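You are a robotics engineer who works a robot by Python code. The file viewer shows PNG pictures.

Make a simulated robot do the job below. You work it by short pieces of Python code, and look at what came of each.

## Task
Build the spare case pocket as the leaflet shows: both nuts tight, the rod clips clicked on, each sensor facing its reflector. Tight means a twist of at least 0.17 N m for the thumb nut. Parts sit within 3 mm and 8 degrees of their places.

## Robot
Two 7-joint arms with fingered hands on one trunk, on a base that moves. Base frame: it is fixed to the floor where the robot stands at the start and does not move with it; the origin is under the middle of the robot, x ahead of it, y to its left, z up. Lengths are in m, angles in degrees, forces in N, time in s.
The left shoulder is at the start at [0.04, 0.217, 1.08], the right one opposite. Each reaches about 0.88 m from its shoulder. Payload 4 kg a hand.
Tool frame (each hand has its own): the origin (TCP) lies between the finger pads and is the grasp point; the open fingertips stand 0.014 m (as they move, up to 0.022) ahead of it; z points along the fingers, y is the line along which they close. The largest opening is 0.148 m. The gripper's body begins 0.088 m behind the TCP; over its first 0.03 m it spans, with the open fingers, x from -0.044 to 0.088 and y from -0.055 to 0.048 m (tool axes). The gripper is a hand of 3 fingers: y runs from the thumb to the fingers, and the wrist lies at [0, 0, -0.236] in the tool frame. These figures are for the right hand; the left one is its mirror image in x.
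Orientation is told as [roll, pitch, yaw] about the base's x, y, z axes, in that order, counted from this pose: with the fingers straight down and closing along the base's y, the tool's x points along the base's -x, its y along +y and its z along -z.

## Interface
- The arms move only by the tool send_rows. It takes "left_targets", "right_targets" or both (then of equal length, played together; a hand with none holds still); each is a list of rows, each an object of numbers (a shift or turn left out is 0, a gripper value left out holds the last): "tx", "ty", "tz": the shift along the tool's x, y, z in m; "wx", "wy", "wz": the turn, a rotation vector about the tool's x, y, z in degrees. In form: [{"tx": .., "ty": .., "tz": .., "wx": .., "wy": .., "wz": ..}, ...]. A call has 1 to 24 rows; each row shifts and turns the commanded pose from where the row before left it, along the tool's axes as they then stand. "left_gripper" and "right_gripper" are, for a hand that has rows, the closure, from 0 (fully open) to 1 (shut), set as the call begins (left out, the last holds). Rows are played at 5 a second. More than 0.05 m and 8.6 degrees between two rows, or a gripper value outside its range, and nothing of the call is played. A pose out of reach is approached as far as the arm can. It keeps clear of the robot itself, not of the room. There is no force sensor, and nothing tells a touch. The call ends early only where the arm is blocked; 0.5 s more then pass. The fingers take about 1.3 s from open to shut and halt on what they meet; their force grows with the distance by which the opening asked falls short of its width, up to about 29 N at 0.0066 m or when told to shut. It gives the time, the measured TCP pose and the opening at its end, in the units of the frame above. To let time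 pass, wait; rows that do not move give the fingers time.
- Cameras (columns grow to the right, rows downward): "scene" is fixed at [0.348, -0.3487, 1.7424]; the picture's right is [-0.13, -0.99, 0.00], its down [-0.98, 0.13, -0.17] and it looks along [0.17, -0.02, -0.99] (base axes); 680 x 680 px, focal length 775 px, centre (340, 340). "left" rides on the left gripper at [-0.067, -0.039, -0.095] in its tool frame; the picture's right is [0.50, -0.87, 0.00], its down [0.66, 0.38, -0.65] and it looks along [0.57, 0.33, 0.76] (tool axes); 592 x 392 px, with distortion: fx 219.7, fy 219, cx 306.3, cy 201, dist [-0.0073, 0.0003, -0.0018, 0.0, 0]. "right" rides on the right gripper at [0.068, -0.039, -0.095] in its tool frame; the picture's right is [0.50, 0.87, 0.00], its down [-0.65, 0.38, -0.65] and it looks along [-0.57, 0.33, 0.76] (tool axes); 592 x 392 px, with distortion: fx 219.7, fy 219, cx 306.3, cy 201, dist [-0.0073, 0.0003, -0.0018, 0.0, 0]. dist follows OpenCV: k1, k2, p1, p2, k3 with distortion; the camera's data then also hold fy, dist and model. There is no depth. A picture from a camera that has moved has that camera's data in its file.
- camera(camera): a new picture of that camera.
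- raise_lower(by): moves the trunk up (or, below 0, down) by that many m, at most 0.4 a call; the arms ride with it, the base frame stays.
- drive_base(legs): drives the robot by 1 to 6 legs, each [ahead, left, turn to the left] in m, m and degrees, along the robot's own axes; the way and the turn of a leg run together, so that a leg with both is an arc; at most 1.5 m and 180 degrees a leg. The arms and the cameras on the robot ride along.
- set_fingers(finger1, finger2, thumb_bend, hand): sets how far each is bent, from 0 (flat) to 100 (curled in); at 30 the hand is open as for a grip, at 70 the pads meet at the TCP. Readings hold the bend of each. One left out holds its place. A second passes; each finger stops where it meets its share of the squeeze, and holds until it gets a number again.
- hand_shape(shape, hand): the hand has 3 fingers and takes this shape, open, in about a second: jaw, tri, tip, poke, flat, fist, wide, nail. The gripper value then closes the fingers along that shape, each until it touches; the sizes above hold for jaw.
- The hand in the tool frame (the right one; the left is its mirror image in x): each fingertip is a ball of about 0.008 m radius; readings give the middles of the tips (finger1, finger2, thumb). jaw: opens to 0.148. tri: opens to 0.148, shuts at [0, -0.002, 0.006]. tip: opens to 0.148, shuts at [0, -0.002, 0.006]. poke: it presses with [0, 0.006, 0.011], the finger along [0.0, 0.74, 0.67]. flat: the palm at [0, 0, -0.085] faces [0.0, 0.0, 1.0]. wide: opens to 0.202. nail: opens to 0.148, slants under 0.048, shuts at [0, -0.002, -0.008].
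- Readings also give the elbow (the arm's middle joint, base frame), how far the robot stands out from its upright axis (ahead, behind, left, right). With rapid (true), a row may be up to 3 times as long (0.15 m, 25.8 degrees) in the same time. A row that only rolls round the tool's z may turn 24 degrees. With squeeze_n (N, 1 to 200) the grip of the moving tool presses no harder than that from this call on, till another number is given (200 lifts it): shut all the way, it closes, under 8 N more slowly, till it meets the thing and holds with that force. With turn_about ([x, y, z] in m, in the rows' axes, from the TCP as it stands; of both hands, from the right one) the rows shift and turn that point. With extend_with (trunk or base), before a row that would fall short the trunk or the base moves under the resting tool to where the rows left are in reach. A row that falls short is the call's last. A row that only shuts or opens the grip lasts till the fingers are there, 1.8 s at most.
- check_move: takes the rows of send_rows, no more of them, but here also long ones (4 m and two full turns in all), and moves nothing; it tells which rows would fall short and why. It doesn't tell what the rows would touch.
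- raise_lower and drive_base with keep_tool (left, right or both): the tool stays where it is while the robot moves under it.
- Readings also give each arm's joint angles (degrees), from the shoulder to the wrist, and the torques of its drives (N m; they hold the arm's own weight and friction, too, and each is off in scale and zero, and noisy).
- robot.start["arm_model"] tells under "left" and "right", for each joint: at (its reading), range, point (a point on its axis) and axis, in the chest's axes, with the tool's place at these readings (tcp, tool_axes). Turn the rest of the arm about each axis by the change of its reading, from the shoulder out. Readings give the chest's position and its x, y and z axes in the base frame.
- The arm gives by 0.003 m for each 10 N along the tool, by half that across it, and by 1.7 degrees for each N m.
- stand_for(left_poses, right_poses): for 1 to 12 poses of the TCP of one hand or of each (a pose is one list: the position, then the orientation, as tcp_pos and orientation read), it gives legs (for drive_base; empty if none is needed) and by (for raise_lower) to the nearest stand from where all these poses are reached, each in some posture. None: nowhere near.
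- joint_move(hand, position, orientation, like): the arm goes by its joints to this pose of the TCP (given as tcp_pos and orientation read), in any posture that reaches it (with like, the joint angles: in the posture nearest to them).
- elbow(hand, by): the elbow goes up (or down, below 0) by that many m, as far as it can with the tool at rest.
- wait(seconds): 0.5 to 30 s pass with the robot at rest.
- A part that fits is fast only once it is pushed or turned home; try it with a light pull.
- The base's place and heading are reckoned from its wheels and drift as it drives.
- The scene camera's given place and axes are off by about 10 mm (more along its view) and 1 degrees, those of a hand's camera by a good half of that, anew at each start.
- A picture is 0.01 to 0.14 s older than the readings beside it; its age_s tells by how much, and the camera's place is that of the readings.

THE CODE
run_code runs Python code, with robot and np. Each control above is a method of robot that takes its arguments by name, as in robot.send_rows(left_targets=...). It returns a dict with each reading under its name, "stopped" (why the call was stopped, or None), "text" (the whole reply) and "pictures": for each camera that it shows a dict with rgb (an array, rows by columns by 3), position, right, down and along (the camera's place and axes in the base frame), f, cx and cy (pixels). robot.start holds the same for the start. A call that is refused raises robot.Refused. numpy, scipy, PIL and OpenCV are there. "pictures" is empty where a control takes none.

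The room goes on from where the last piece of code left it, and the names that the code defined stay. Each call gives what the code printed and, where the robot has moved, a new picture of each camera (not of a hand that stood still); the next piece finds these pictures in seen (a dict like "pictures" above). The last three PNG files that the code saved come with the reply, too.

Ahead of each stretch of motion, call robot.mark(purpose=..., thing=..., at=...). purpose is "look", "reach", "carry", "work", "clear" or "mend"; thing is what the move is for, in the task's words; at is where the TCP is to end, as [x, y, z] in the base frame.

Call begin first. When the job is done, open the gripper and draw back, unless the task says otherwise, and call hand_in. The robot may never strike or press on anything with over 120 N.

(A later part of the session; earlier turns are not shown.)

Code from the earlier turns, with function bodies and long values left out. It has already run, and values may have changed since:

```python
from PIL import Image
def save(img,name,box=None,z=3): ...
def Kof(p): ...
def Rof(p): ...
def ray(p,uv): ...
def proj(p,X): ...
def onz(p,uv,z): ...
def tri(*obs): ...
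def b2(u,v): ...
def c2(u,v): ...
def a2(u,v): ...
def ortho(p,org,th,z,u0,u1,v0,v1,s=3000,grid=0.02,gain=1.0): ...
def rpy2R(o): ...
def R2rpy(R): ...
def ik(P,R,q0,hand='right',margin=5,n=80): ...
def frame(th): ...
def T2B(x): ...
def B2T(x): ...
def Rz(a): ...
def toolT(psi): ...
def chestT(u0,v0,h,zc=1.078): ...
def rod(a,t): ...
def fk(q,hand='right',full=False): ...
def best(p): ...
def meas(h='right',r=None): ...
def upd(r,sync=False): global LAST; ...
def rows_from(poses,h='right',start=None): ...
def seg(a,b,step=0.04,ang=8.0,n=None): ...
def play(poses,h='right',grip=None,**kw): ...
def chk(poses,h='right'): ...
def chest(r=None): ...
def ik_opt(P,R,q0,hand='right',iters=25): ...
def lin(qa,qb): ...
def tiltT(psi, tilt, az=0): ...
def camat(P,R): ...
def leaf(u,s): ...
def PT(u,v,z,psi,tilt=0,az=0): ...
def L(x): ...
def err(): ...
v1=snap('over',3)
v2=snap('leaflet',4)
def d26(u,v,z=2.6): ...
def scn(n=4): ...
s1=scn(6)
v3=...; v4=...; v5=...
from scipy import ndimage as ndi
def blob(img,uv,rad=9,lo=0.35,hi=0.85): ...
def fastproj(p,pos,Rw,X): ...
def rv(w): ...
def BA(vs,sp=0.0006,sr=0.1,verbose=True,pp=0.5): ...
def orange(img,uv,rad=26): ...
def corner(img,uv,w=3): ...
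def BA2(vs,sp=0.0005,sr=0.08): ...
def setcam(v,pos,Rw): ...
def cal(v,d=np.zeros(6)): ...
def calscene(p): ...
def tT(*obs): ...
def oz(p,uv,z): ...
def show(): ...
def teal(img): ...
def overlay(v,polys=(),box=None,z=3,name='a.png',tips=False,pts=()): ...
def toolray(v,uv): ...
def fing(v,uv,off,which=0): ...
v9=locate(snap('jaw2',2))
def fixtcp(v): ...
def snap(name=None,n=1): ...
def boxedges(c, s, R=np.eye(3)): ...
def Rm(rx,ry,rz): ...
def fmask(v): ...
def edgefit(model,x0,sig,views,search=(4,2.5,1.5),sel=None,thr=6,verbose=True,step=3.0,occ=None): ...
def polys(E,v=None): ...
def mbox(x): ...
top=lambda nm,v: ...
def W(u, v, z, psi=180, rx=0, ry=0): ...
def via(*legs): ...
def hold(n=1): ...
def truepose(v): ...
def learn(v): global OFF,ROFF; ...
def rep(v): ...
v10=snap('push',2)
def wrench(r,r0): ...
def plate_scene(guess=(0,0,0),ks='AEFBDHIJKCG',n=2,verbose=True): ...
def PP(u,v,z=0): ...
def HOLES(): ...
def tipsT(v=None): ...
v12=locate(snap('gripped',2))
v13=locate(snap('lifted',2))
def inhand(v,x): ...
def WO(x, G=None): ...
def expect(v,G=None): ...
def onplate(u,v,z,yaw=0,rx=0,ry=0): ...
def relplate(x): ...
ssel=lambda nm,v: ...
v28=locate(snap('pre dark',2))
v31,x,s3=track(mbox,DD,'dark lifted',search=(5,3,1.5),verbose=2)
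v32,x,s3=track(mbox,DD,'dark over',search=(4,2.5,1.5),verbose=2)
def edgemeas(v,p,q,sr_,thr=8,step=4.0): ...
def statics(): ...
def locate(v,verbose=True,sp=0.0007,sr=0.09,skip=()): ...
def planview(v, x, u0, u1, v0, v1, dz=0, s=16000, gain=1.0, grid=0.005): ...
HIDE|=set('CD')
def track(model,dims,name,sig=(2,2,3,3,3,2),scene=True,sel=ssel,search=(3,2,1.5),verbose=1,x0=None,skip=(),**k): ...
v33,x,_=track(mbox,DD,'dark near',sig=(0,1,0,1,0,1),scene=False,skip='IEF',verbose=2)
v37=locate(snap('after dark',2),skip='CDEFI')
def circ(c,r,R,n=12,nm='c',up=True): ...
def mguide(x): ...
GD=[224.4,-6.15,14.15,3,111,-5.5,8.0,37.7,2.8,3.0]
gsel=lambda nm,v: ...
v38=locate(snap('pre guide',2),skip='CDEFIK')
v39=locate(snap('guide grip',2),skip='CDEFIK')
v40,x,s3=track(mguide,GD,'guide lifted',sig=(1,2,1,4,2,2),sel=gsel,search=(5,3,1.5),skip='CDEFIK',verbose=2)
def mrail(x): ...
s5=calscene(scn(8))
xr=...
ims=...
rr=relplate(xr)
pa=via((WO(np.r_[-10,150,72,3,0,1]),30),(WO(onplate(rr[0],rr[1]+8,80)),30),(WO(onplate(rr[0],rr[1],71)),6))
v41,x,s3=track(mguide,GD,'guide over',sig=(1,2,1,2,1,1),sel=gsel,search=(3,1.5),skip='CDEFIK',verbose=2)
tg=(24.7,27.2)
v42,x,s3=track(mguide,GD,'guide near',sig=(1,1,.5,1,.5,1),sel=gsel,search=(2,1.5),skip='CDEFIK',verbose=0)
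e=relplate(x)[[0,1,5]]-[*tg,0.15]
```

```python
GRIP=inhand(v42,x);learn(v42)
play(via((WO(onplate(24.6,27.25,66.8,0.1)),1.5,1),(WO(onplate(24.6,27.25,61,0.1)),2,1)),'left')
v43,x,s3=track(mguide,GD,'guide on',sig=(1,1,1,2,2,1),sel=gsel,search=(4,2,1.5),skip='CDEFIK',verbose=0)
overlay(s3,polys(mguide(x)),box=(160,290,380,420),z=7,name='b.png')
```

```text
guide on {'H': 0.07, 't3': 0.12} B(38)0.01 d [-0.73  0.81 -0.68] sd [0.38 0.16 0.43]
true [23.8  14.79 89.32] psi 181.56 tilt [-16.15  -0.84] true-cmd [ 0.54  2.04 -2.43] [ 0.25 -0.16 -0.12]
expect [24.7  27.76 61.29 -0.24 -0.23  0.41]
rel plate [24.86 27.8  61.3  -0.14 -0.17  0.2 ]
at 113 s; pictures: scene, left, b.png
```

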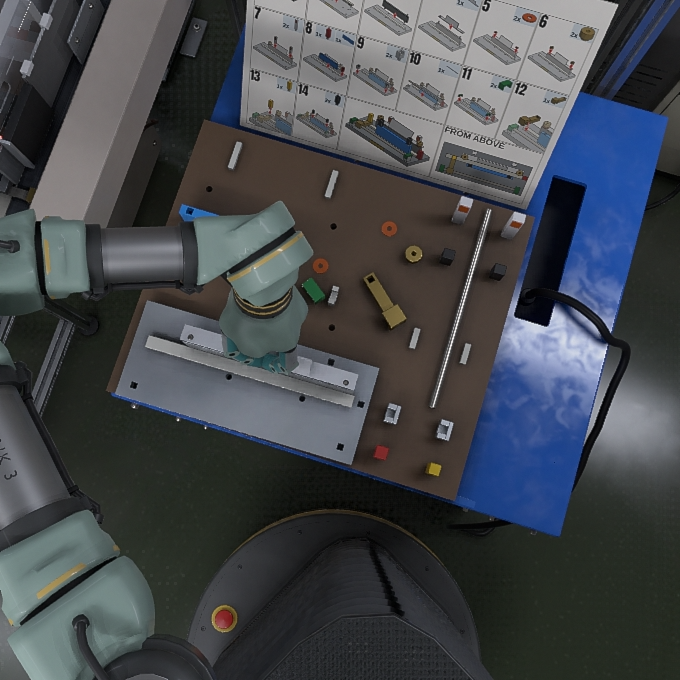

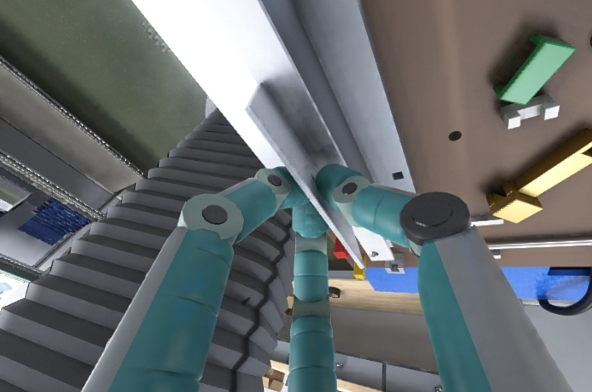

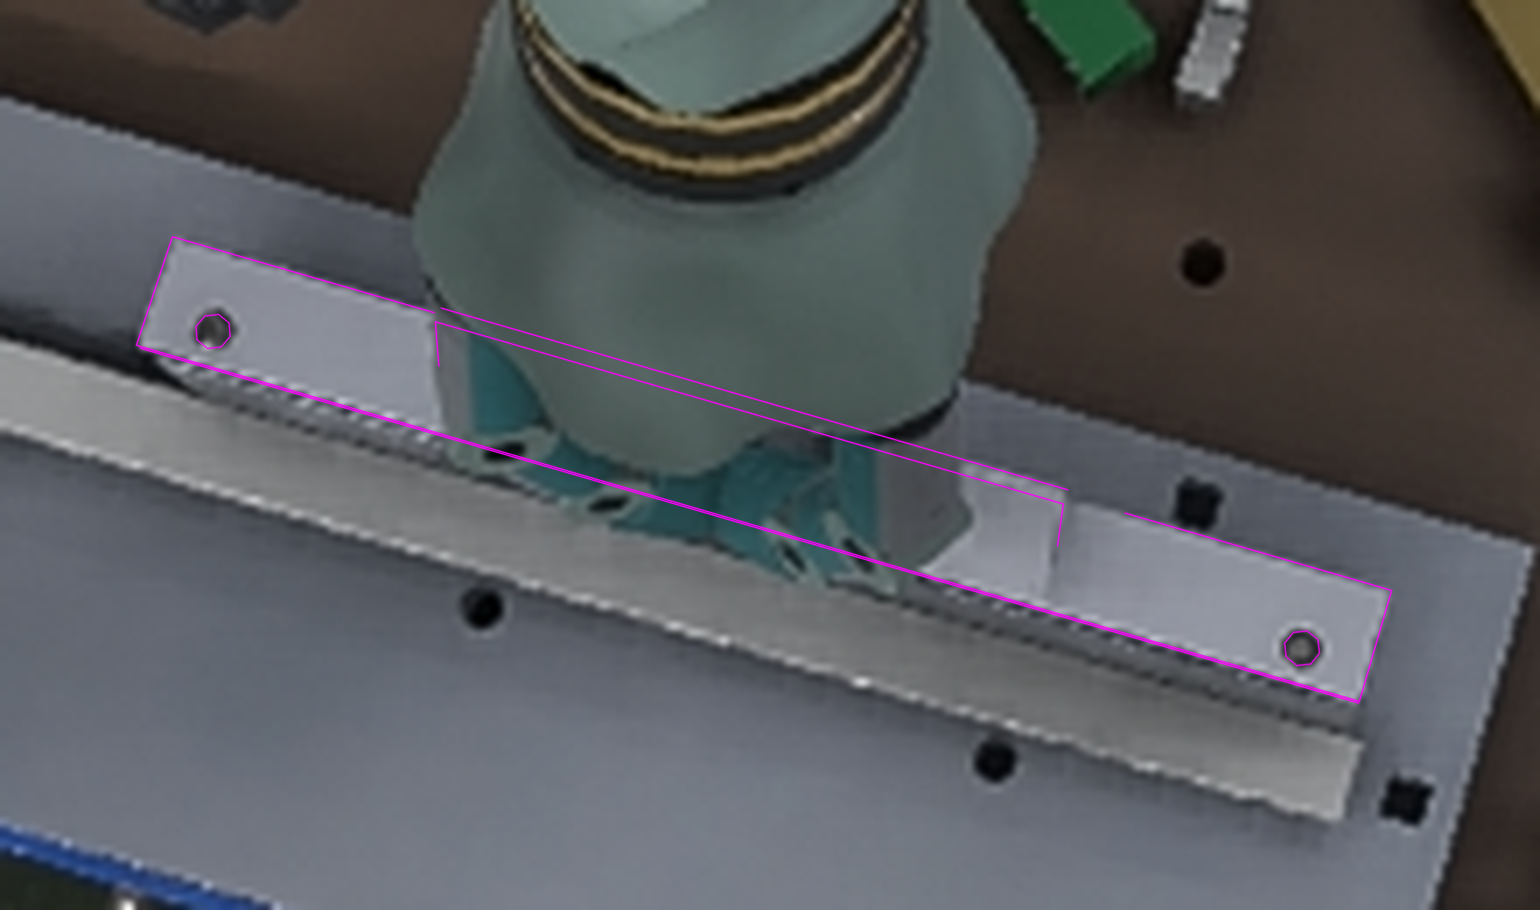

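```python
GRIP=inhand(v43,x);learn(v43)
play(via((WO(onplate(24.7,27.3,46.0,0.15)),3,1)),'left')
v44,x,s3=track(mguide,GD,'guide down',sig=(1,1,2,2,2,1),sel=gsel,search=(4,2,1.5),skip='CDEFIK',verbose=0)
p,psi,w=truepose(v44)
robot.mark(purpose='clear',thing='top guide',at=L(W(p[0],p[1]+14,p[2]+40,psi,w[0],w[1])[0]))
play(hold(2),'left',grip=0.80,squeeze_n=200);show()
play(via((W(p[0],p[1]+10,p[2]+32,psi,w[0],w[1]),11),(W(45,70,118,181,-5),25)),'left');err()
v45=locate(snap('after guide',2),skip='CDEFIK');rep(v45);s3=calscene(scn(4))
x=edgefit(mguide,np.r_[x[:6],GD],[1,1,2,2,1,1]+[0]*10,[v45,s3],sel=gsel);print(relplate(x));XG=x
overlay(v45,polys(mguide(x)),z=2.6)
```

```text
guide down {'t3': 0.16} B(34)0.00 d [ 0.32 -0.88 -0.05] sd [0.41 0.14 0.49]
true [24.04 13.84 75.71] psi 181.57 tilt [-16.03  -0.91] true-cmd [ 0.84  1.67 -0.75] [ 0.23 -0.4  -0.03]
expect [25.11 26.91 47.68 -0.03 -0.24  0.24]
rel plate [25.4  27.09 47.88  0.92 -0.13  0.34]
shape jaw w 0.0292 bend [62.0, 62.0, 62.0] tips [[-19.8, 11.4, 6.6], [20.0, 12.3, 7.4], [0.3, -22.9, 5.0]]
tcpT [ 45.8  69.3 116.7] meas-cmd [ 1.3  1.4 -3.8] rot [ 0.05 -0.05 -0.1 ] w 0.0296 q [80.3, 79.4, -91.1, 118.6, -123.2, 100.6, 36.8] chest [0.0005, -0.2933, 1.1496] t 117.5
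after guide {'H': 0.03, 't3': 0.17} R(18)-0.02 B(44)0.00 d [ 0.22 -0.23  0.12] sd [0.31 0.21 0.46]
true [ 45.14  69.26 115.96] psi 181.07 tilt [-5.19  0.1 ] true-cmd [ 0.68  1.3  -4.47] [ 0.06 -0.05 -0.07]
fit [ 25.31  11.36  47.57   0.96  -0.04   1.62 224.4   -6.15  14.15   3.   111.    -5.5    8.    37.7    2.8    3.  ] sd [0.08 0.04 0.1  0.13 0.07 0.03 0.   0.   0.   0.   0.   0.   0.   0.   0.   0.  ]
[25.55 27.14 47.57  0.96 -0.04  0.31]
at 118 s; pictures: scene, left, a.png
```

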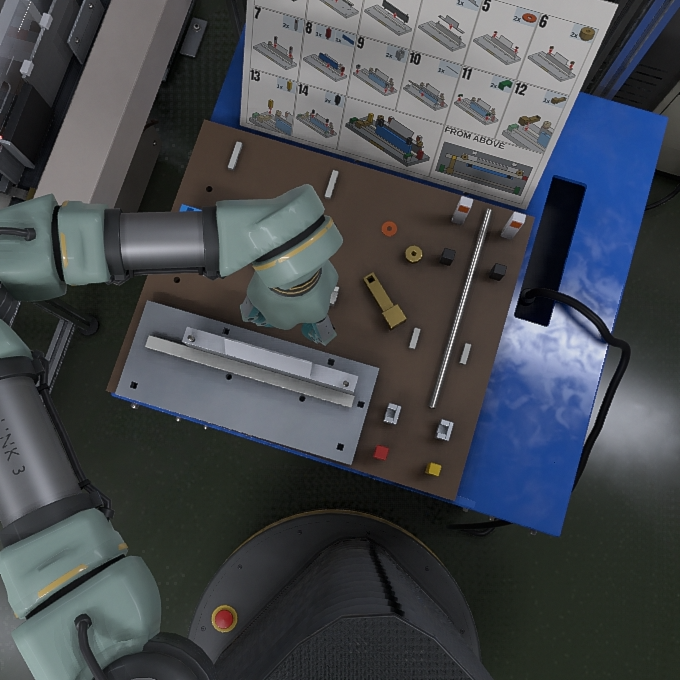

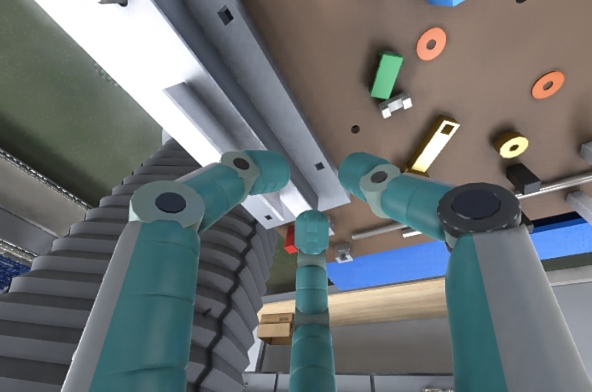

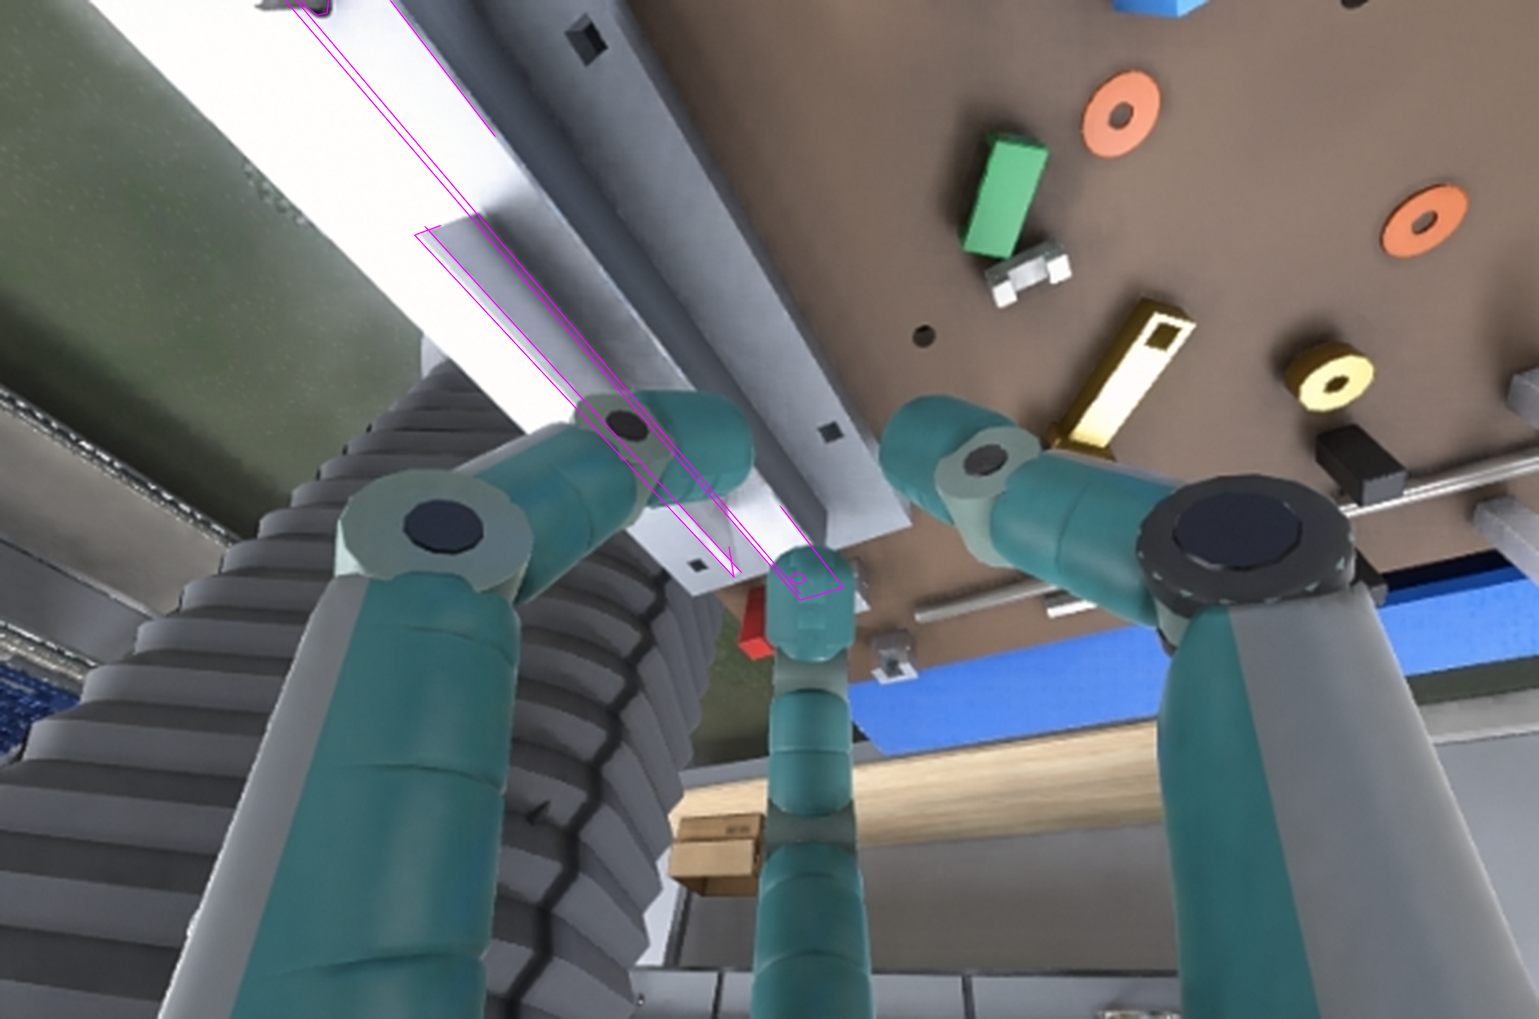

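```python
def mring(x,n=16):
    # u,v,top z,rx,ry,yaw | outer r, inner r, height
    R=Rm(*x[3:6]);o=np.array(x[:3]);E=[];a=np.linspace(0,2*np.pi,n+1);k=1/np.cos(np.pi/n)**0.67;Z=R[:,2]
    for i in range(n):
        e0=R@[np.cos(a[i]),np.sin(a[i]),0];e1=R@[np.cos(a[i+1]),np.sin(a[i+1]),0];m=(e0+e1)/np.linalg.norm(e0+e1)
        E.append((o+e0*x[6]*k,o+e1*x[6]*k,Z,m,'ot'));E.append((o+e0*x[6]*k-Z*x[8],o+e1*x[6]*k-Z*x[8],m,m,'ob'))
    return E+circ(o,x[7],R,8,'it')
vs=[v45,v37,v3,v5,v32,v33,v28,v31,v39,v1,s1]
xw1=edgefit(mring,[115,242.4,-15.5,0,0,0,10.8,3.2,2.3],[2,2,2,0,0,0,1,1,1.5],[v45,v2,v1,v28,v31,v39,s1],search=(2,1.2))
xw2=edgefit(mring,[41.5,164.5,-15.5,0,0,0,10.8,3.2,2.3],[2,2,2,0,0,0,1,1,1.5],[v45,v37,v3,v5,v32,v33,v1,s1],search=(2,1.2))
xn1=edgefit(mring,[156.4,215.3,-2.2,0,0,0,11,2.8,15],[2,2,2,0,0,0,1,1,3],[v45,v37,v1,v39,s1],search=(2,1.2))
xn2=edgefit(mring,[-25.9,140.4,-2.2,0,0,0,11,2.8,15],[2,2,2,0,0,0,1,1,3],[v3,v4,v5,v9,v10,v12,v13,s1],search=(2,1.2))
def around(v,x,r=32,z=7,model=mring,draw=True):
    c=proj(v,T2B(np.array(x[:3])/1e3)).round().astype(int);return overlay(v,polys(model(x),v) if draw else [],box=(c[0]-r,c[1]-r,c[0]+r,c[1]+r),z=z,name=None)
Image.fromarray(np.vstack([np.hstack([around(v32,xw2),around(v45,xw1),around(v12,xn2)]),np.hstack([around(v32,xw2,draw=False),around(v4,xn2,draw=False),around(v12,xn2,draw=False)])])).save('a.png')
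```

```text
fit [114.75 242.34 -15.56   0.     0.     0.    10.39   3.26   0.09] sd [0.03 0.03 0.04 0.   0.   0.   0.02 0.04 0.06]
fit [ 41.5  163.87 -15.84   0.     0.     0.    10.36   3.33   0.14] sd [0.02 0.02 0.03 0.   0.   0.   0.01 0.02 0.05]
fit [156.74 214.72  -2.02   0.     0.     0.    11.2    3.13  13.43] sd [0.04 0.04 0.04 0.   0.   0.   0.03 0.04 0.18]
fit [-25.81 140.32  -2.2    0.     0.     0.    11.06   3.38  10.48] sd [0.02 0.02 0.04 0.   0.   0.   0.01 0.02 0.23]
at 118 s; pictures: a.png
```

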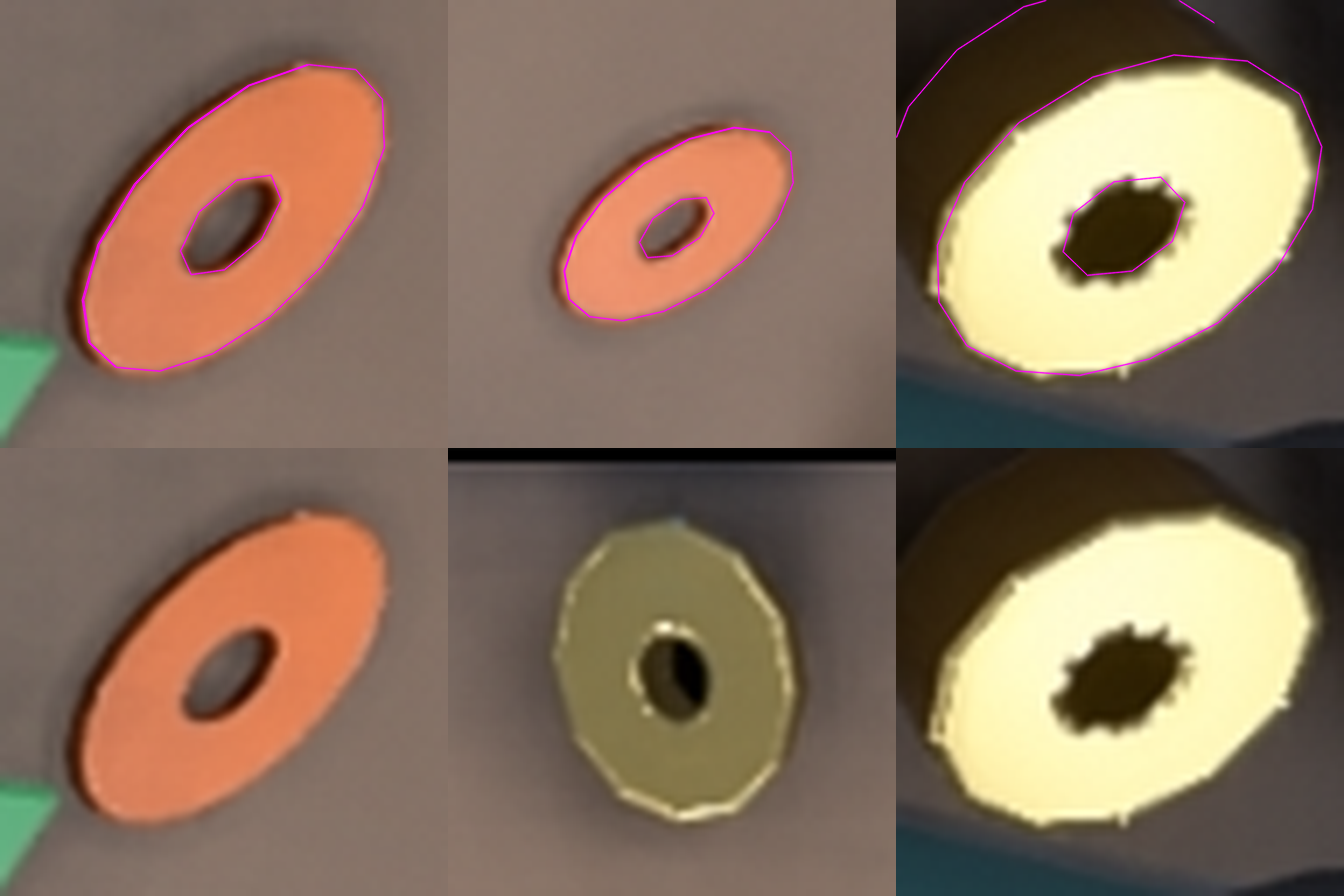

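```python
HIDE|=set('');OFF=np.array([0.8,1.8,-2.3]);ROFF=np.array([0.05,-0.05,-0.05])
robot.mark(purpose='reach',thing='washer',at=L(W(41.5,163.9,-19)[0]))
upd(robot.hand_shape(shape='nail',hand='left'))
play(via((W(42,150,95,190),16),(W(41.5,163.9,60,193),12)),'left',grip=0.785);show()
play(via((W(41.5,163.9,8,193),14)),'left');err();show()
v46=locate(snap('pre w2',2),skip='CDEFIK');rep(v46);print(tipsT())
WD=[10.4,3.3,2.0];wsel=lambda nm,v:nm!='ob'
x=edgefit(mring,np.r_[41.5,163.9,-15.7,0,0,0,WD],[2,2,0,0,0,0,0,0,0],[v46],sel=wsel);overlay(v46,polys(mring(x),v46),z=2.6,tips=True)
```

```text
shape nail w 0.0313 bend [68.0, 68.0, 54.0] tips [[-18.8, 11.7, -8.7], [19.0, 10.8, -8.1], [0.1, -24.0, -7.9]]
tcpT [ 41.6 162.4  10. ] meas-cmd [ 0.9  0.3 -0.3] rot [ 0.32  0.11 -0.14] w 0.0318 q [68.5, 69.0, -92.9, 94.4, -123.2, 80.2, 45.6] chest [0.0009, -0.2953, 1.1528] t 122.6
shape nail w 0.0318 bend [66.0, 66.0, 54.0] tips [[-21.2, 11.5, -8.0], [19.9, 12.0, -7.7], [0.1, -24.0, -7.9]]
pre w2 {'H': 0.05, 't2': 0.05, 't3': 0.11} R(12)-0.06 B(32)-0.00 d [ 0.61  1.   -0.16] sd [0.13 0.13 0.13]
true [ 40.79 163.84   8.76] psi 193.00 tilt [0.16 0.29] true-cmd [ 0.09  1.74 -1.54] [ 0.21  0.24 -0.05]
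[[ 22.8 147.8  16.8]
 [ 62.9 156.6  16.3]
 [ 35.5 187.2  16.8]]
fit [ 41.55 163.76 -15.7    0.     0.     0.    10.4    3.3    2.  ] sd [0.05 0.05 0.   0.   0.   0.   0.   0.   0.  ]
at 123 s; pictures: scene, left, a.png
```

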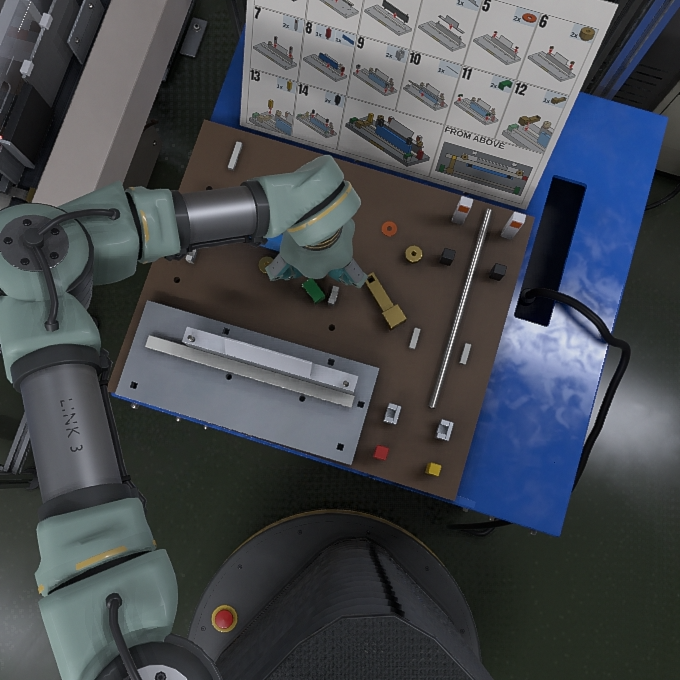

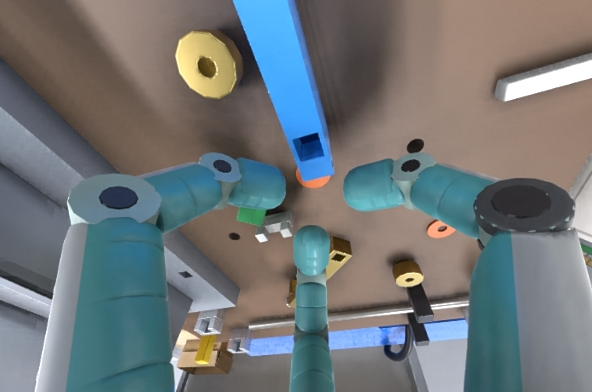

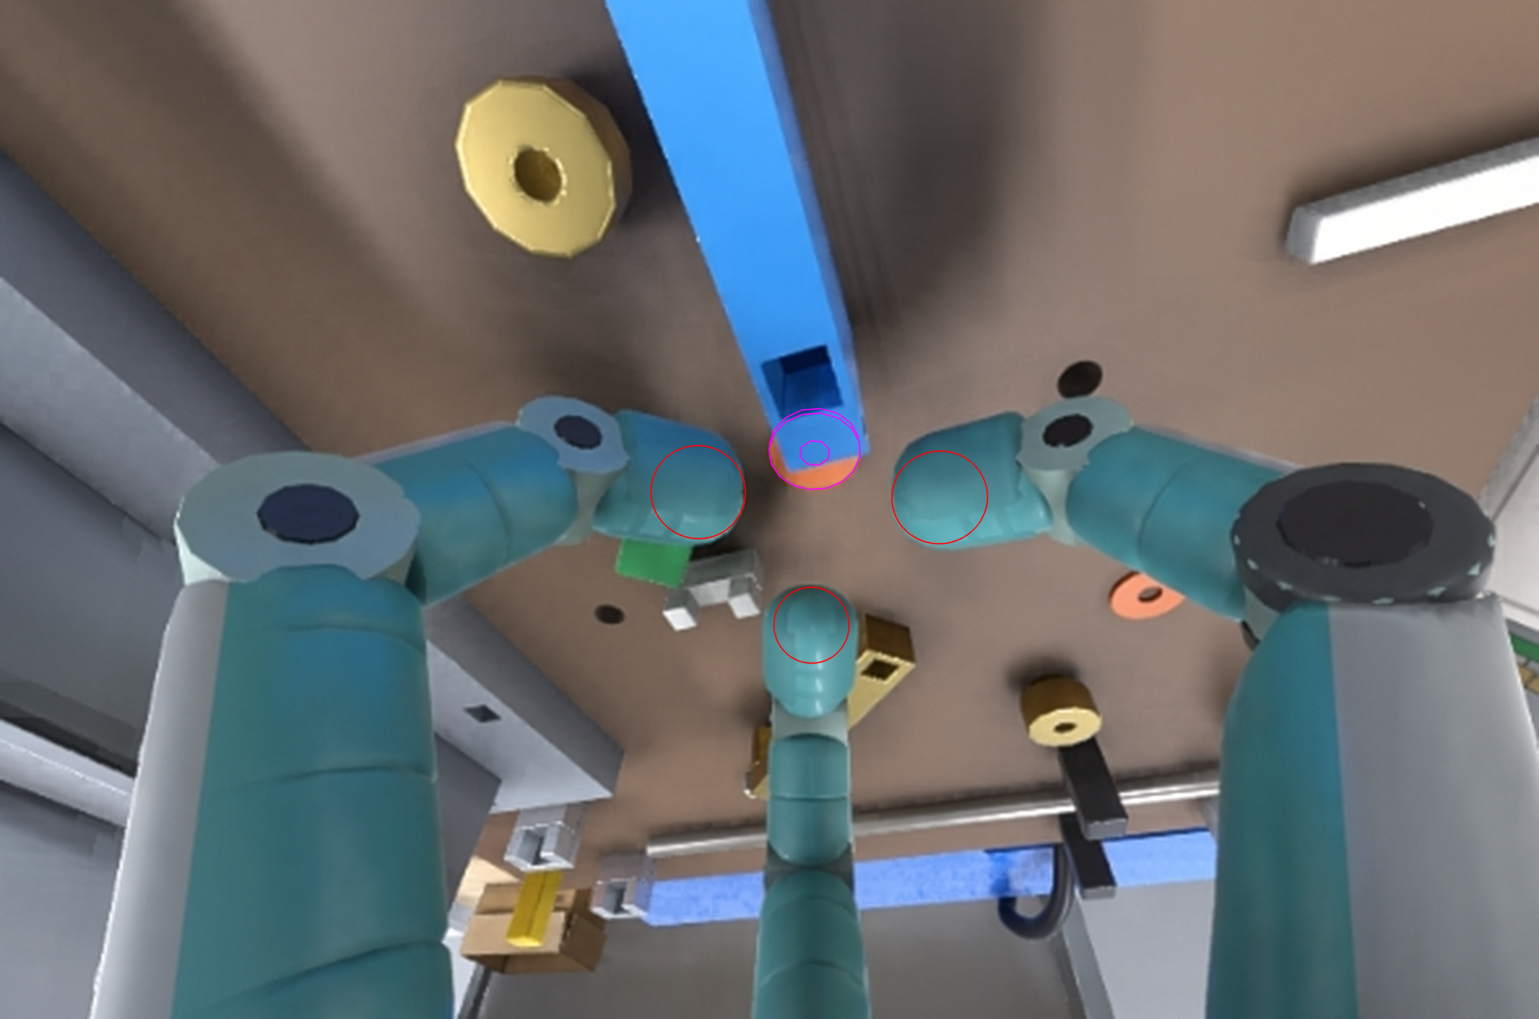

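```python
learn(v46)
play(via((W(41.9,163.8,-8,193),9),(W(41.9,163.8,-21,193),4)),'left');err();show()
v47=locate(snap('w2 down',1),skip='CDEFIK');rep(v47);print(tipsT())
play(hold(1),'left',grip=1.0,squeeze_n=5);show()
robot.mark(purpose='carry',thing='washer',at=L(W(*PP(124.6,27.4,50),195)[0]))
play(via((W(41.9,163.8,11,193),8)),'left');err();show()
v48=locate(snap('w2 up',2),skip='CDEFIK');rep(v48);print(tipsT());overlay(v48,z=6,box=(200,120,420,290),tips=True)
```

```text
tcpT [ 42.2 163.5 -18.2] meas-cmd [0.4 1.4 1.2] rot [ 0.08 -0.1  -0.03] w 0.0326 q [67.0, 67.0, -95.4, 90.9, -120.8, 74.8, 46.4] chest [-0.0006, -0.2939, 1.1507] t 124.3
shape nail w 0.0326 bend [67.0, 67.0, 54.0] tips [[-19.5, 11.5, -8.4], [19.9, 12.0, -7.7], [0.3, -24.1, -8.7]]
w2 down {'t3': 0.19} R(12)0.01 B(22)-0.01 d [-0.16  0.37 -0.12] sd [0.41 0.36 0.26]
true [ 43.4  163.34 -19.59] psi 193.03 tilt [-0.27 -0.33] true-cmd [ 1.59  1.27 -0.12] [-0.06 -0.09 -0.02]
[[ 26.9 147.8 -11.2]
 [ 65.4 156.2 -11.7]
 [ 38.2 186.9 -11. ]]
shape nail w 0.0169 bend [72.0, 71.0, 59.0] tips [[-12.8, 8.2, -8.2], [13.1, 7.5, -7.6], [-0.2, -15.3, -7.8]]
tcpT [ 41.1 162.2  10.3] meas-cmd [-0.7  0.1 -2.3] rot [ 0.08 -0.1  -0.03] w 0.0154 q [70.4, 69.1, -94.9, 94.4, -121.6, 79.3, 45.5] chest [-0.0001, -0.2936, 1.1513] t 126.5
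shape nail w 0.0154 bend [72.0, 71.0, 59.0] tips [[-12.6, 6.7, -7.6], [13.2, 7.1, -8.0], [-0.2, -15.3, -7.8]]
w2 up {'t2': 0.05, 't3': 0.2} R(13)0.01 B(31)-0.02 d [1.24 0.88 0.45] sd [0.15 0.13 0.14]
true [ 42.66 163.68  10.32] psi 192.93 tilt [-0.21 -0.29] true-cmd [ 0.85  1.62 -2.22] [-0.01 -0.05 -0.12]
[[ 31.8 154.4  17.9]
 [ 57.1 159.7  18.4]
 [ 39.  178.6  18. ]]
at 127 s; pictures: scene, left, a.png
```

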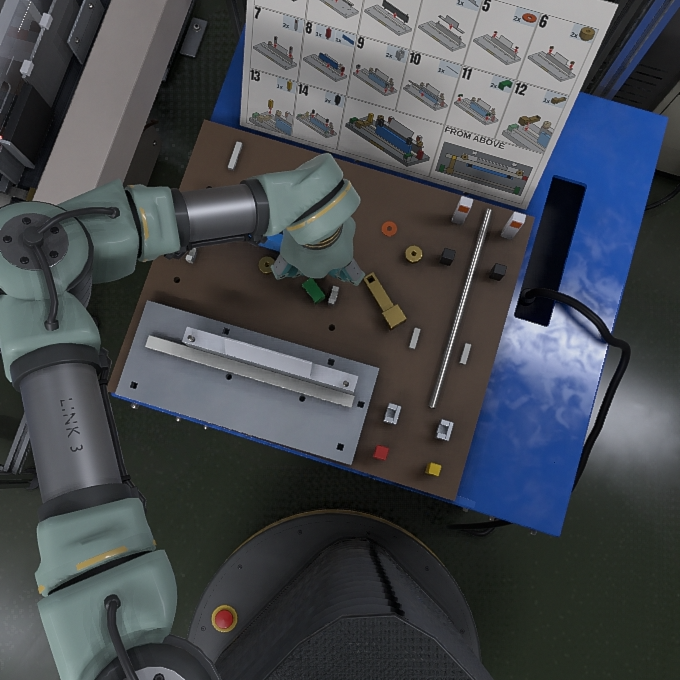

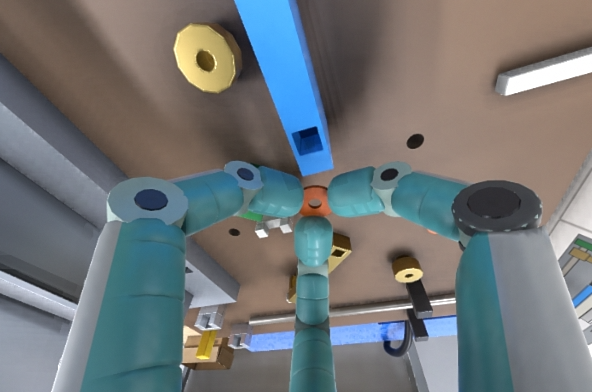

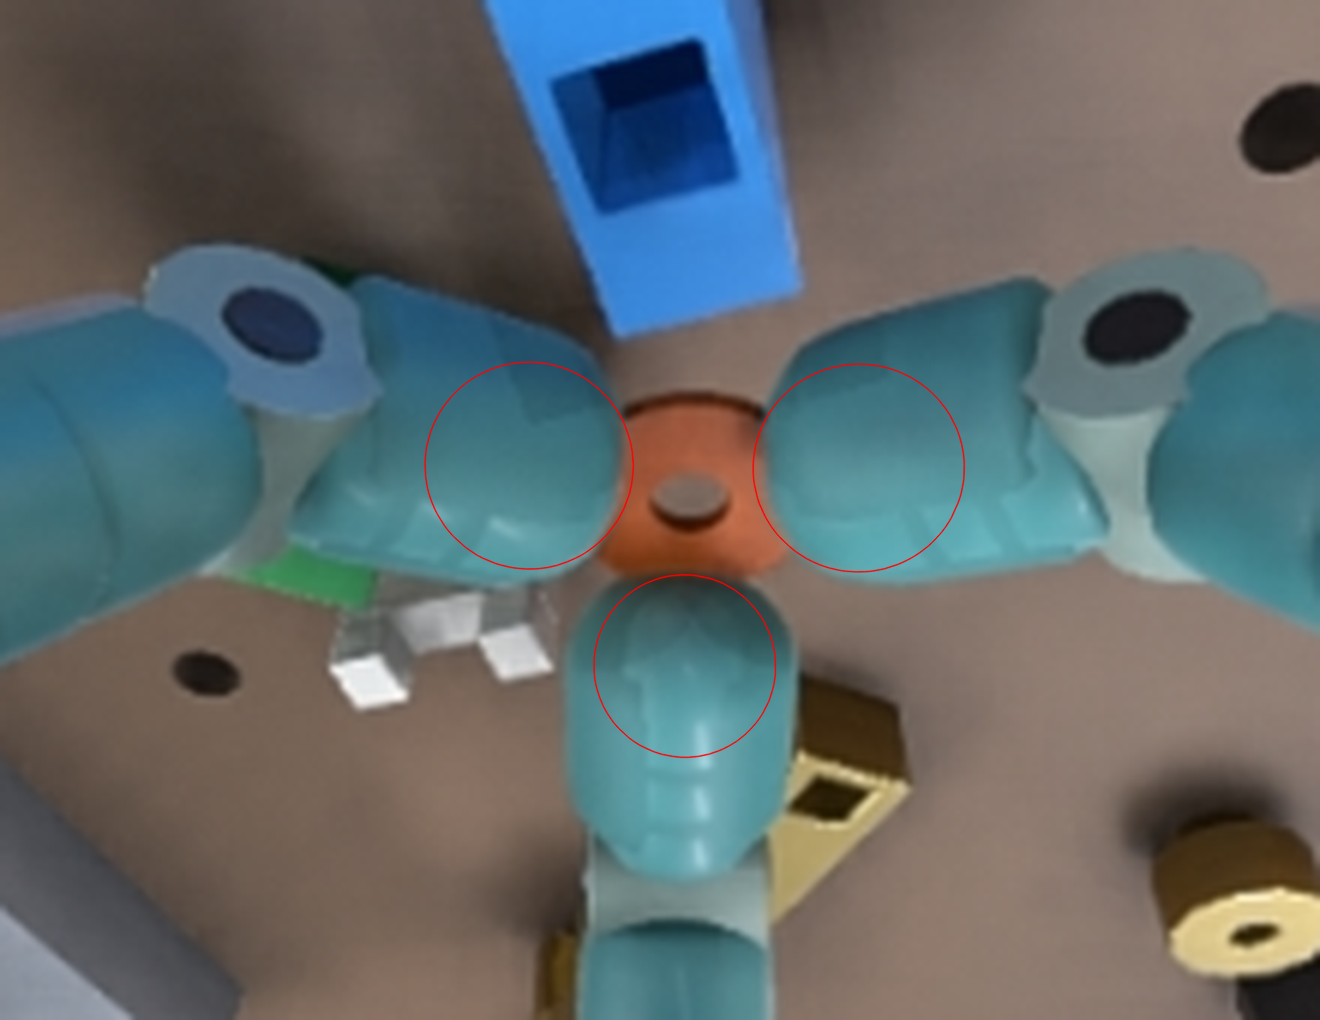

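```python
def fmask(v):
    if 'tcp' not in v:return np.zeros(v['rgb'].shape[:2],bool)
    if 'fm' not in v:
        m=ndi.binary_opening(teal(v['rgb']),iterations=1);v['fm']=ndi.binary_dilation(m,iterations=2)
    return v['fm']
def fitheld(v,dims,dz,sig=(.4,.4,1.5,2,2),sel=wsel,verbose=2):
    p,psi,w=truepose(v);x=edgefit(mring,np.r_[p[0],p[1],p[2]+dz,0,0,psi-180,dims],list(sig)+[0]*4,[v],sel=sel,search=(3,2,1.2),verbose=1,step=1.5)
    G=inhand(v,x);print('in hand',G[0].round(2));return x,G
x,GRIP=fitheld(v48,WD,3.6);o1=overlay(v48,polys(mring(x),v48),z=14,box=(290,175,340,225),name=None)
STR=(124.6,27.4);STL=(-75.3,26.9)
def WC(u,v,z,psi):
    # hand upright at heading psi, the held round thing's top centre at (u,v,z)
    Rt=toolT(psi);q=np.array([u,v,z])-Rt@GRIP[0];return W(*q,psi)
learn(v48);OFF=np.array([0.6,1.8,-2.3])
pa=via((W(50,155,45,193),12),(W(110,80,78,198),25),(WC(*PP(*STR,78),200),25),(WC(*PP(*STR,71),200),5));print(chk(pa,'left'))
play(pa,'left');err();show()
v49=locate(snap('w2 over',2),skip='CDEFI');rep(v49)
x=edgefit(mring,np.r_[expect(v49),WD],[.4,.4,.5,2,2,0,0,0,0],[v49],sel=wsel,step=1.5);print(relplate(x))
o2=overlay(v49,polys(mring(x),v49)+polys(circ(PP(*STR,63.2),2,np.eye(3)))+polys(circ(PP(*STR,47.8),2.5,np.eye(3))),z=10,box=(280,150,350,220),name=None)
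Image.fromarray(np.hstack([o1,o2])).save('a.png')
```

```text
fit [ 42.69 164.32  13.77   0.11   0.24  12.93  10.4    3.3    2.  ] sd [0.36 0.11 0.41 0.94 0.71 0.   0.   0.   0.  ]
in hand [ 0.19 -0.6  -3.45]
every row is in reach
left fingertips at the last pose, as now bent (base frame): [[0.443, -0.358, 0.812], [0.441, -0.384, 0.812], [0.465, -0.373, 0.812]]
tcpT [124.5  10.6  66.7] meas-cmd [ 0.8 -0.9 -3.2] rot [-0.26  0.07 -0.11] w 0.0154 q [73.5, 68.6, -94.7, 131.8, -136.6, 94.9, 84.2] chest [-0.0005, -0.2937, 1.151] t 129.8
shape nail w 0.0154 bend [72.0, 72.0, 59.0] tips [[-12.6, 6.7, -7.6], [13.2, 7.1, -8.0], [-0.2, -15.3, -7.8]]
w2 over {'H': 0.07, 't3': 0.11} B(24)0.00 d [ 0.51 -0.06  0.36] sd [0.18 0.14 0.45]
true [124.35  12.28  67.86] psi 199.94 tilt [-0.19  0.08] true-cmd [ 0.6   0.83 -1.99] [-0.2   0.03 -0.18]
fit [123.72  13.13  70.23   0.13   2.14  19.94  10.4    3.3    2.  ] sd [0.28 0.07 0.33 1.01 0.74 0.   0.   0.   0.  ]
[123.97  26.66  70.23   0.13   2.14  18.63]
at 130 s; pictures: scene, left, a.png
```

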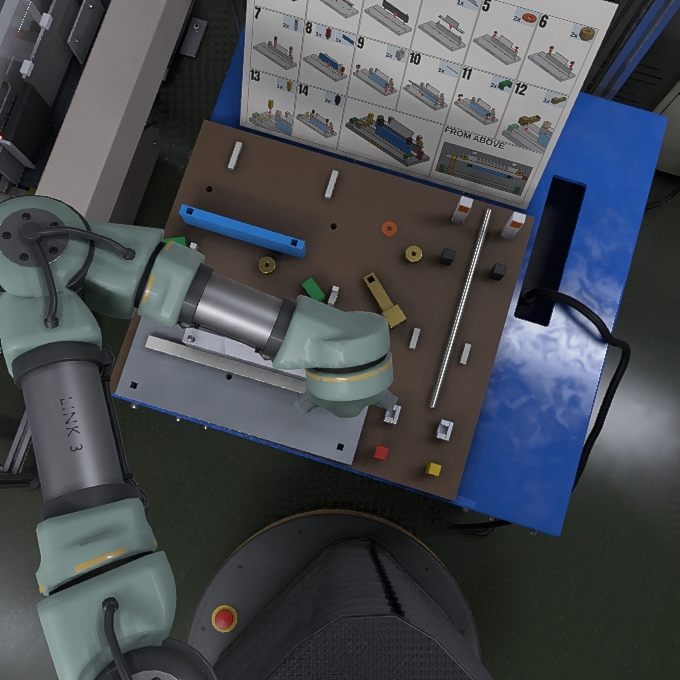

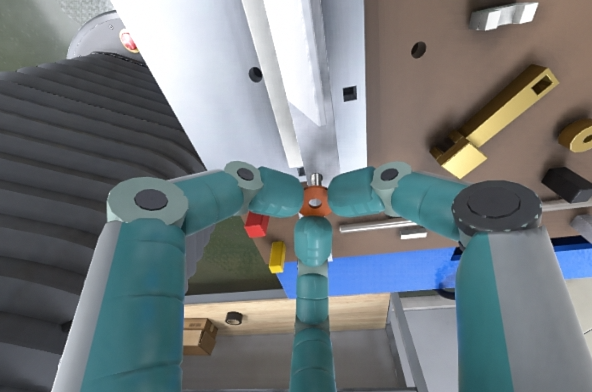

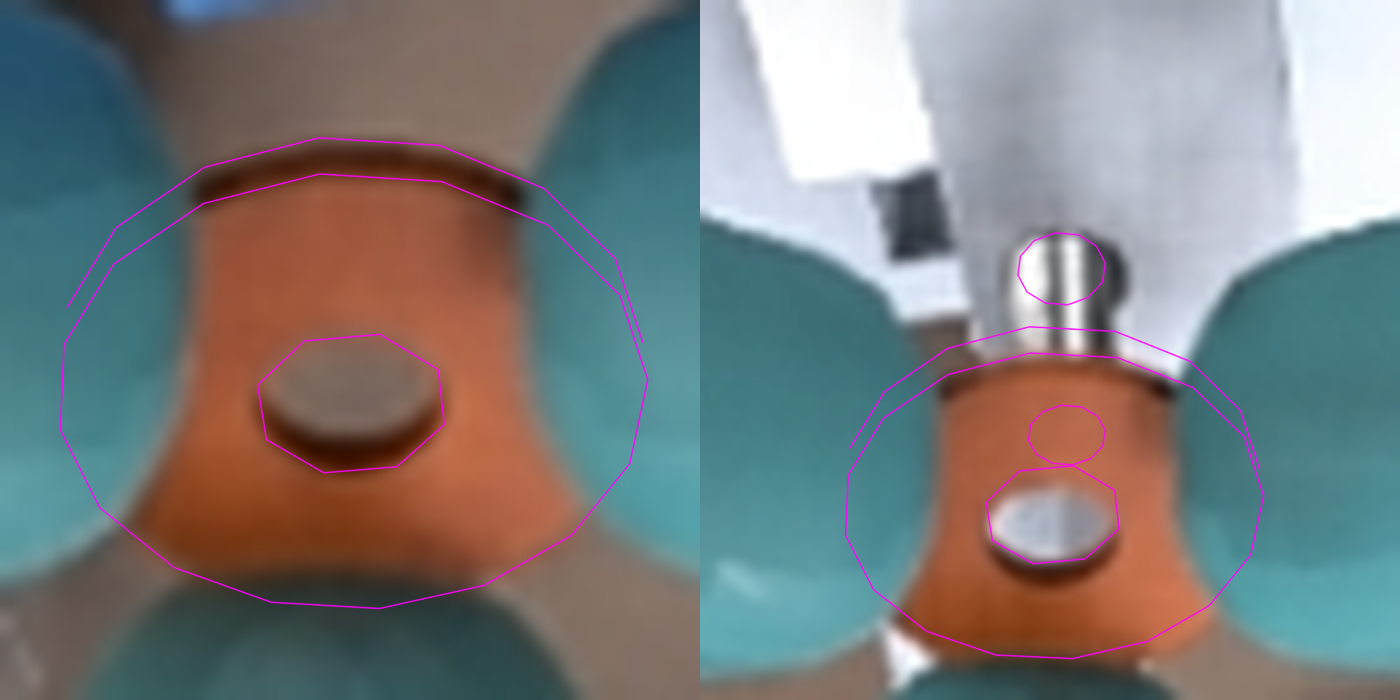

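```python
learn(v49);STR=(124.6,27.15)
play(via((WC(*PP(*STR,67.5),200),2),(WC(*PP(*STR,64),200),2)),'left')
v50=locate(snap('w2 near',2),skip='CDEFI');rep(v50);xe=expect(v50);print(relplate(xe))
overlay(v50,polys(mring(np.r_[xe,WD]),v50)+polys(circ(PP(*STR,63.2),2,np.eye(3))),z=12,box=(280,160,350,225))
```

```text
w2 near {'H': 0.03, 't3': 0.64} B(23)-0.00 d [ 0.63 -0.67 -0.72] sd [0.2  0.15 0.54]
true [124.44  12.66  61.45] psi 200.06 tilt [ 0.37 -0.18] true-cmd [ 0.68  0.49 -1.09] [ 0.16 -0.15 -0.12]
[124.66  26.78  64.91   0.67   0.18  18.75]
at 131 s; pictures: scene, left, a.png
```

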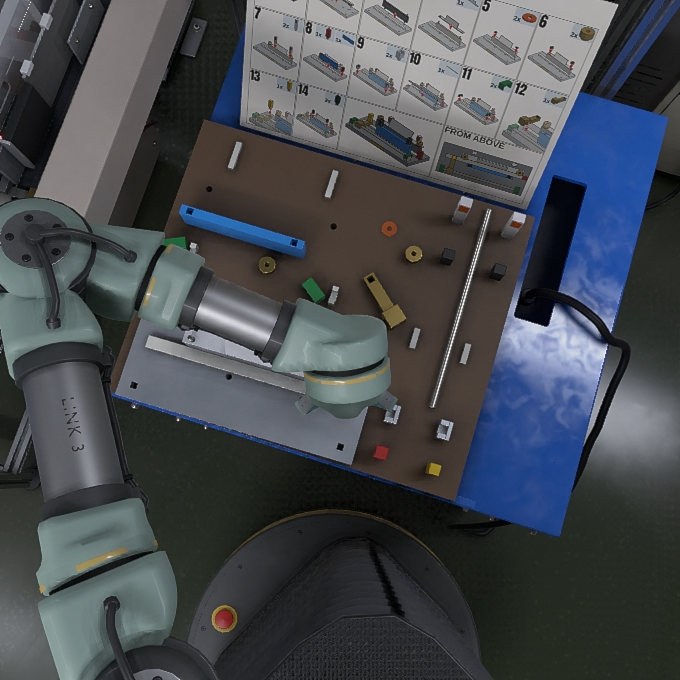

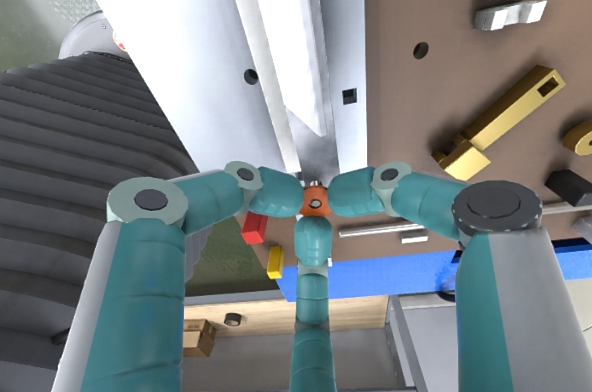

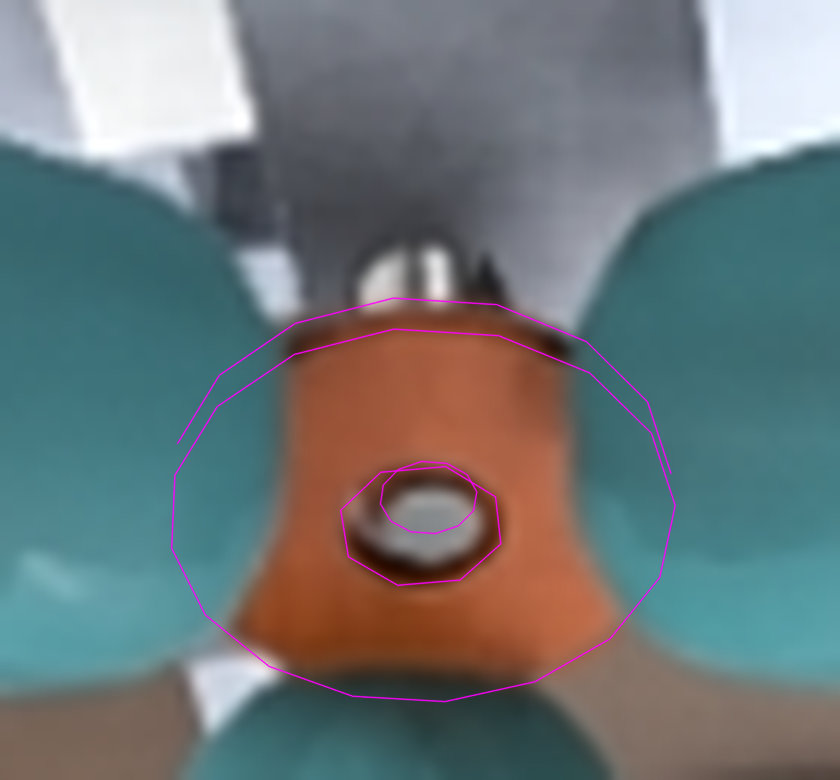

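```python
play(via((WC(*PP(124.6,27.4,51.5),200),4)),'left');err()
robot.mark(purpose='clear',thing='washer',at=L(W(124,13,80,200)[0]))
play(hold(2),'left',grip=0.785,squeeze_n=200);show()
play(via((W(124.4,13.5,72,200),12)),'left')
v51=locate(snap('w2 left',2),skip='CDEFI');rep(v51)
x=edgefit(mring,np.r_[PP(*STR,49.8),0,0,0,WD],[1,1,1,1,1,0,0,0,0],[v51],sel=wsel,step=1.5,search=(2,1.2));print(relplate(x))
o1=overlay(v51,polys(mring(x),v51)+polys(circ(PP(*STR,64),2,np.eye(3))),z=8,box=(270,130,360,220),name=None)
robot.mark(purpose='reach',thing='washer',at=L(W(114.8,242.3,-19)[0]))
OFF=np.array([0.8,1.8,-1.8])
pa=via((W(122,50,85,185),20),(W(115,215,55,135),30),(W(114.8,242.3,8,130),15));print(chk(pa,'left'))
play(pa,'left');err();show()
v52=locate(snap('pre w1',2),skip='CDEFIK');rep(v52);print(tipsT())
x=edgefit(mring,np.r_[114.8,242.3,-15.7,0,0,0,WD],[2,2,0,0,0,0,0,0,0],[v52],sel=wsel)
o2=overlay(v52,polys(mring(x),v52),z=4,box=(220,100,400,280),tips=True,name=None);Image.fromarray(np.hstack([o1,o2])).save('a.png')
```

```text
tcpT [123.8  11.9  49.4] meas-cmd [ 0.  -0.6 -0.7] rot [ 0.09 -0.18 -0.17] w 0.0155 q [70.6, 68.0, -95.3, 130.8, -139.1, 92.2, 85.8] chest [-0.0004, -0.2936, 1.151] t 132.1
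shape nail w 0.0312 bend [67.0, 66.0, 54.0] tips [[-19.9, 11.9, -8.2], [20.5, 12.6, -7.9], [-0.2, -24.0, -8.2]]
w2 left {'H': 0.02, 't3': 0.07} R(3)0.00 B(25)0.00 d [ 0.03 -0.12  0.2 ] sd [0.15 0.13 0.26]
true [125.28  13.08  71.5 ] psi 200.00 tilt [ 0.35 -0.15] true-cmd [ 1.47  0.41 -2.49] [ 0.15 -0.11 -0.18]
fit [123.53  13.79  51.33  -0.68  -3.5    0.    10.4    3.3    2.  ] sd [0.26 0.05 0.39 0.61 0.66 0.   0.   0.   0.  ]
[123.8   27.33  51.33  -0.68  -3.5   -1.31]
every row is in reach
left fingertips at the last pose, as now bent (base frame): [[0.676, -0.444, 0.753], [0.637, -0.454, 0.752], [0.666, -0.484, 0.753]]
tcpT [114.4 240.7   9.1] meas-cmd [ 0.4  0.2 -0.7] rot [-0.2   0.03 -0.17] w 0.0309 q [76.9, 52.1, -100.8, 71.4, -113.8, 79.5, -24.5] chest [0.0009, -0.2948, 1.1521] t 137.3
shape nail w 0.0309 bend [67.0, 66.0, 54.0] tips [[-19.9, 11.9, -8.2], [20.5, 12.6, -7.9], [-0.2, -24.0, -8.2]]
pre w1 {'H': 0.06, 't3': 0.14} B(38)-0.12 L(15)0.02 d [-0.11 -0.69  0.17] sd [0.27 0.47 0.33]
true [115.33 241.35   8.93] psi 130.12 tilt [0.06 0.1 ] true-cmd [ 1.33  0.85 -0.87] [-0.14  0.13 -0.06]
[[ 93.4 248.9  17.2]
 [118.9 217.5  16.8]
 [133.6 257.   17.1]]
fit [114.73 242.22 -15.7    0.     0.     0.    10.4    3.3    2.  ] sd [0.03 0.03 0.   0.   0.   0.   0.   0.   0.  ]
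at 137 s; pictures: scene, left, a.png
```

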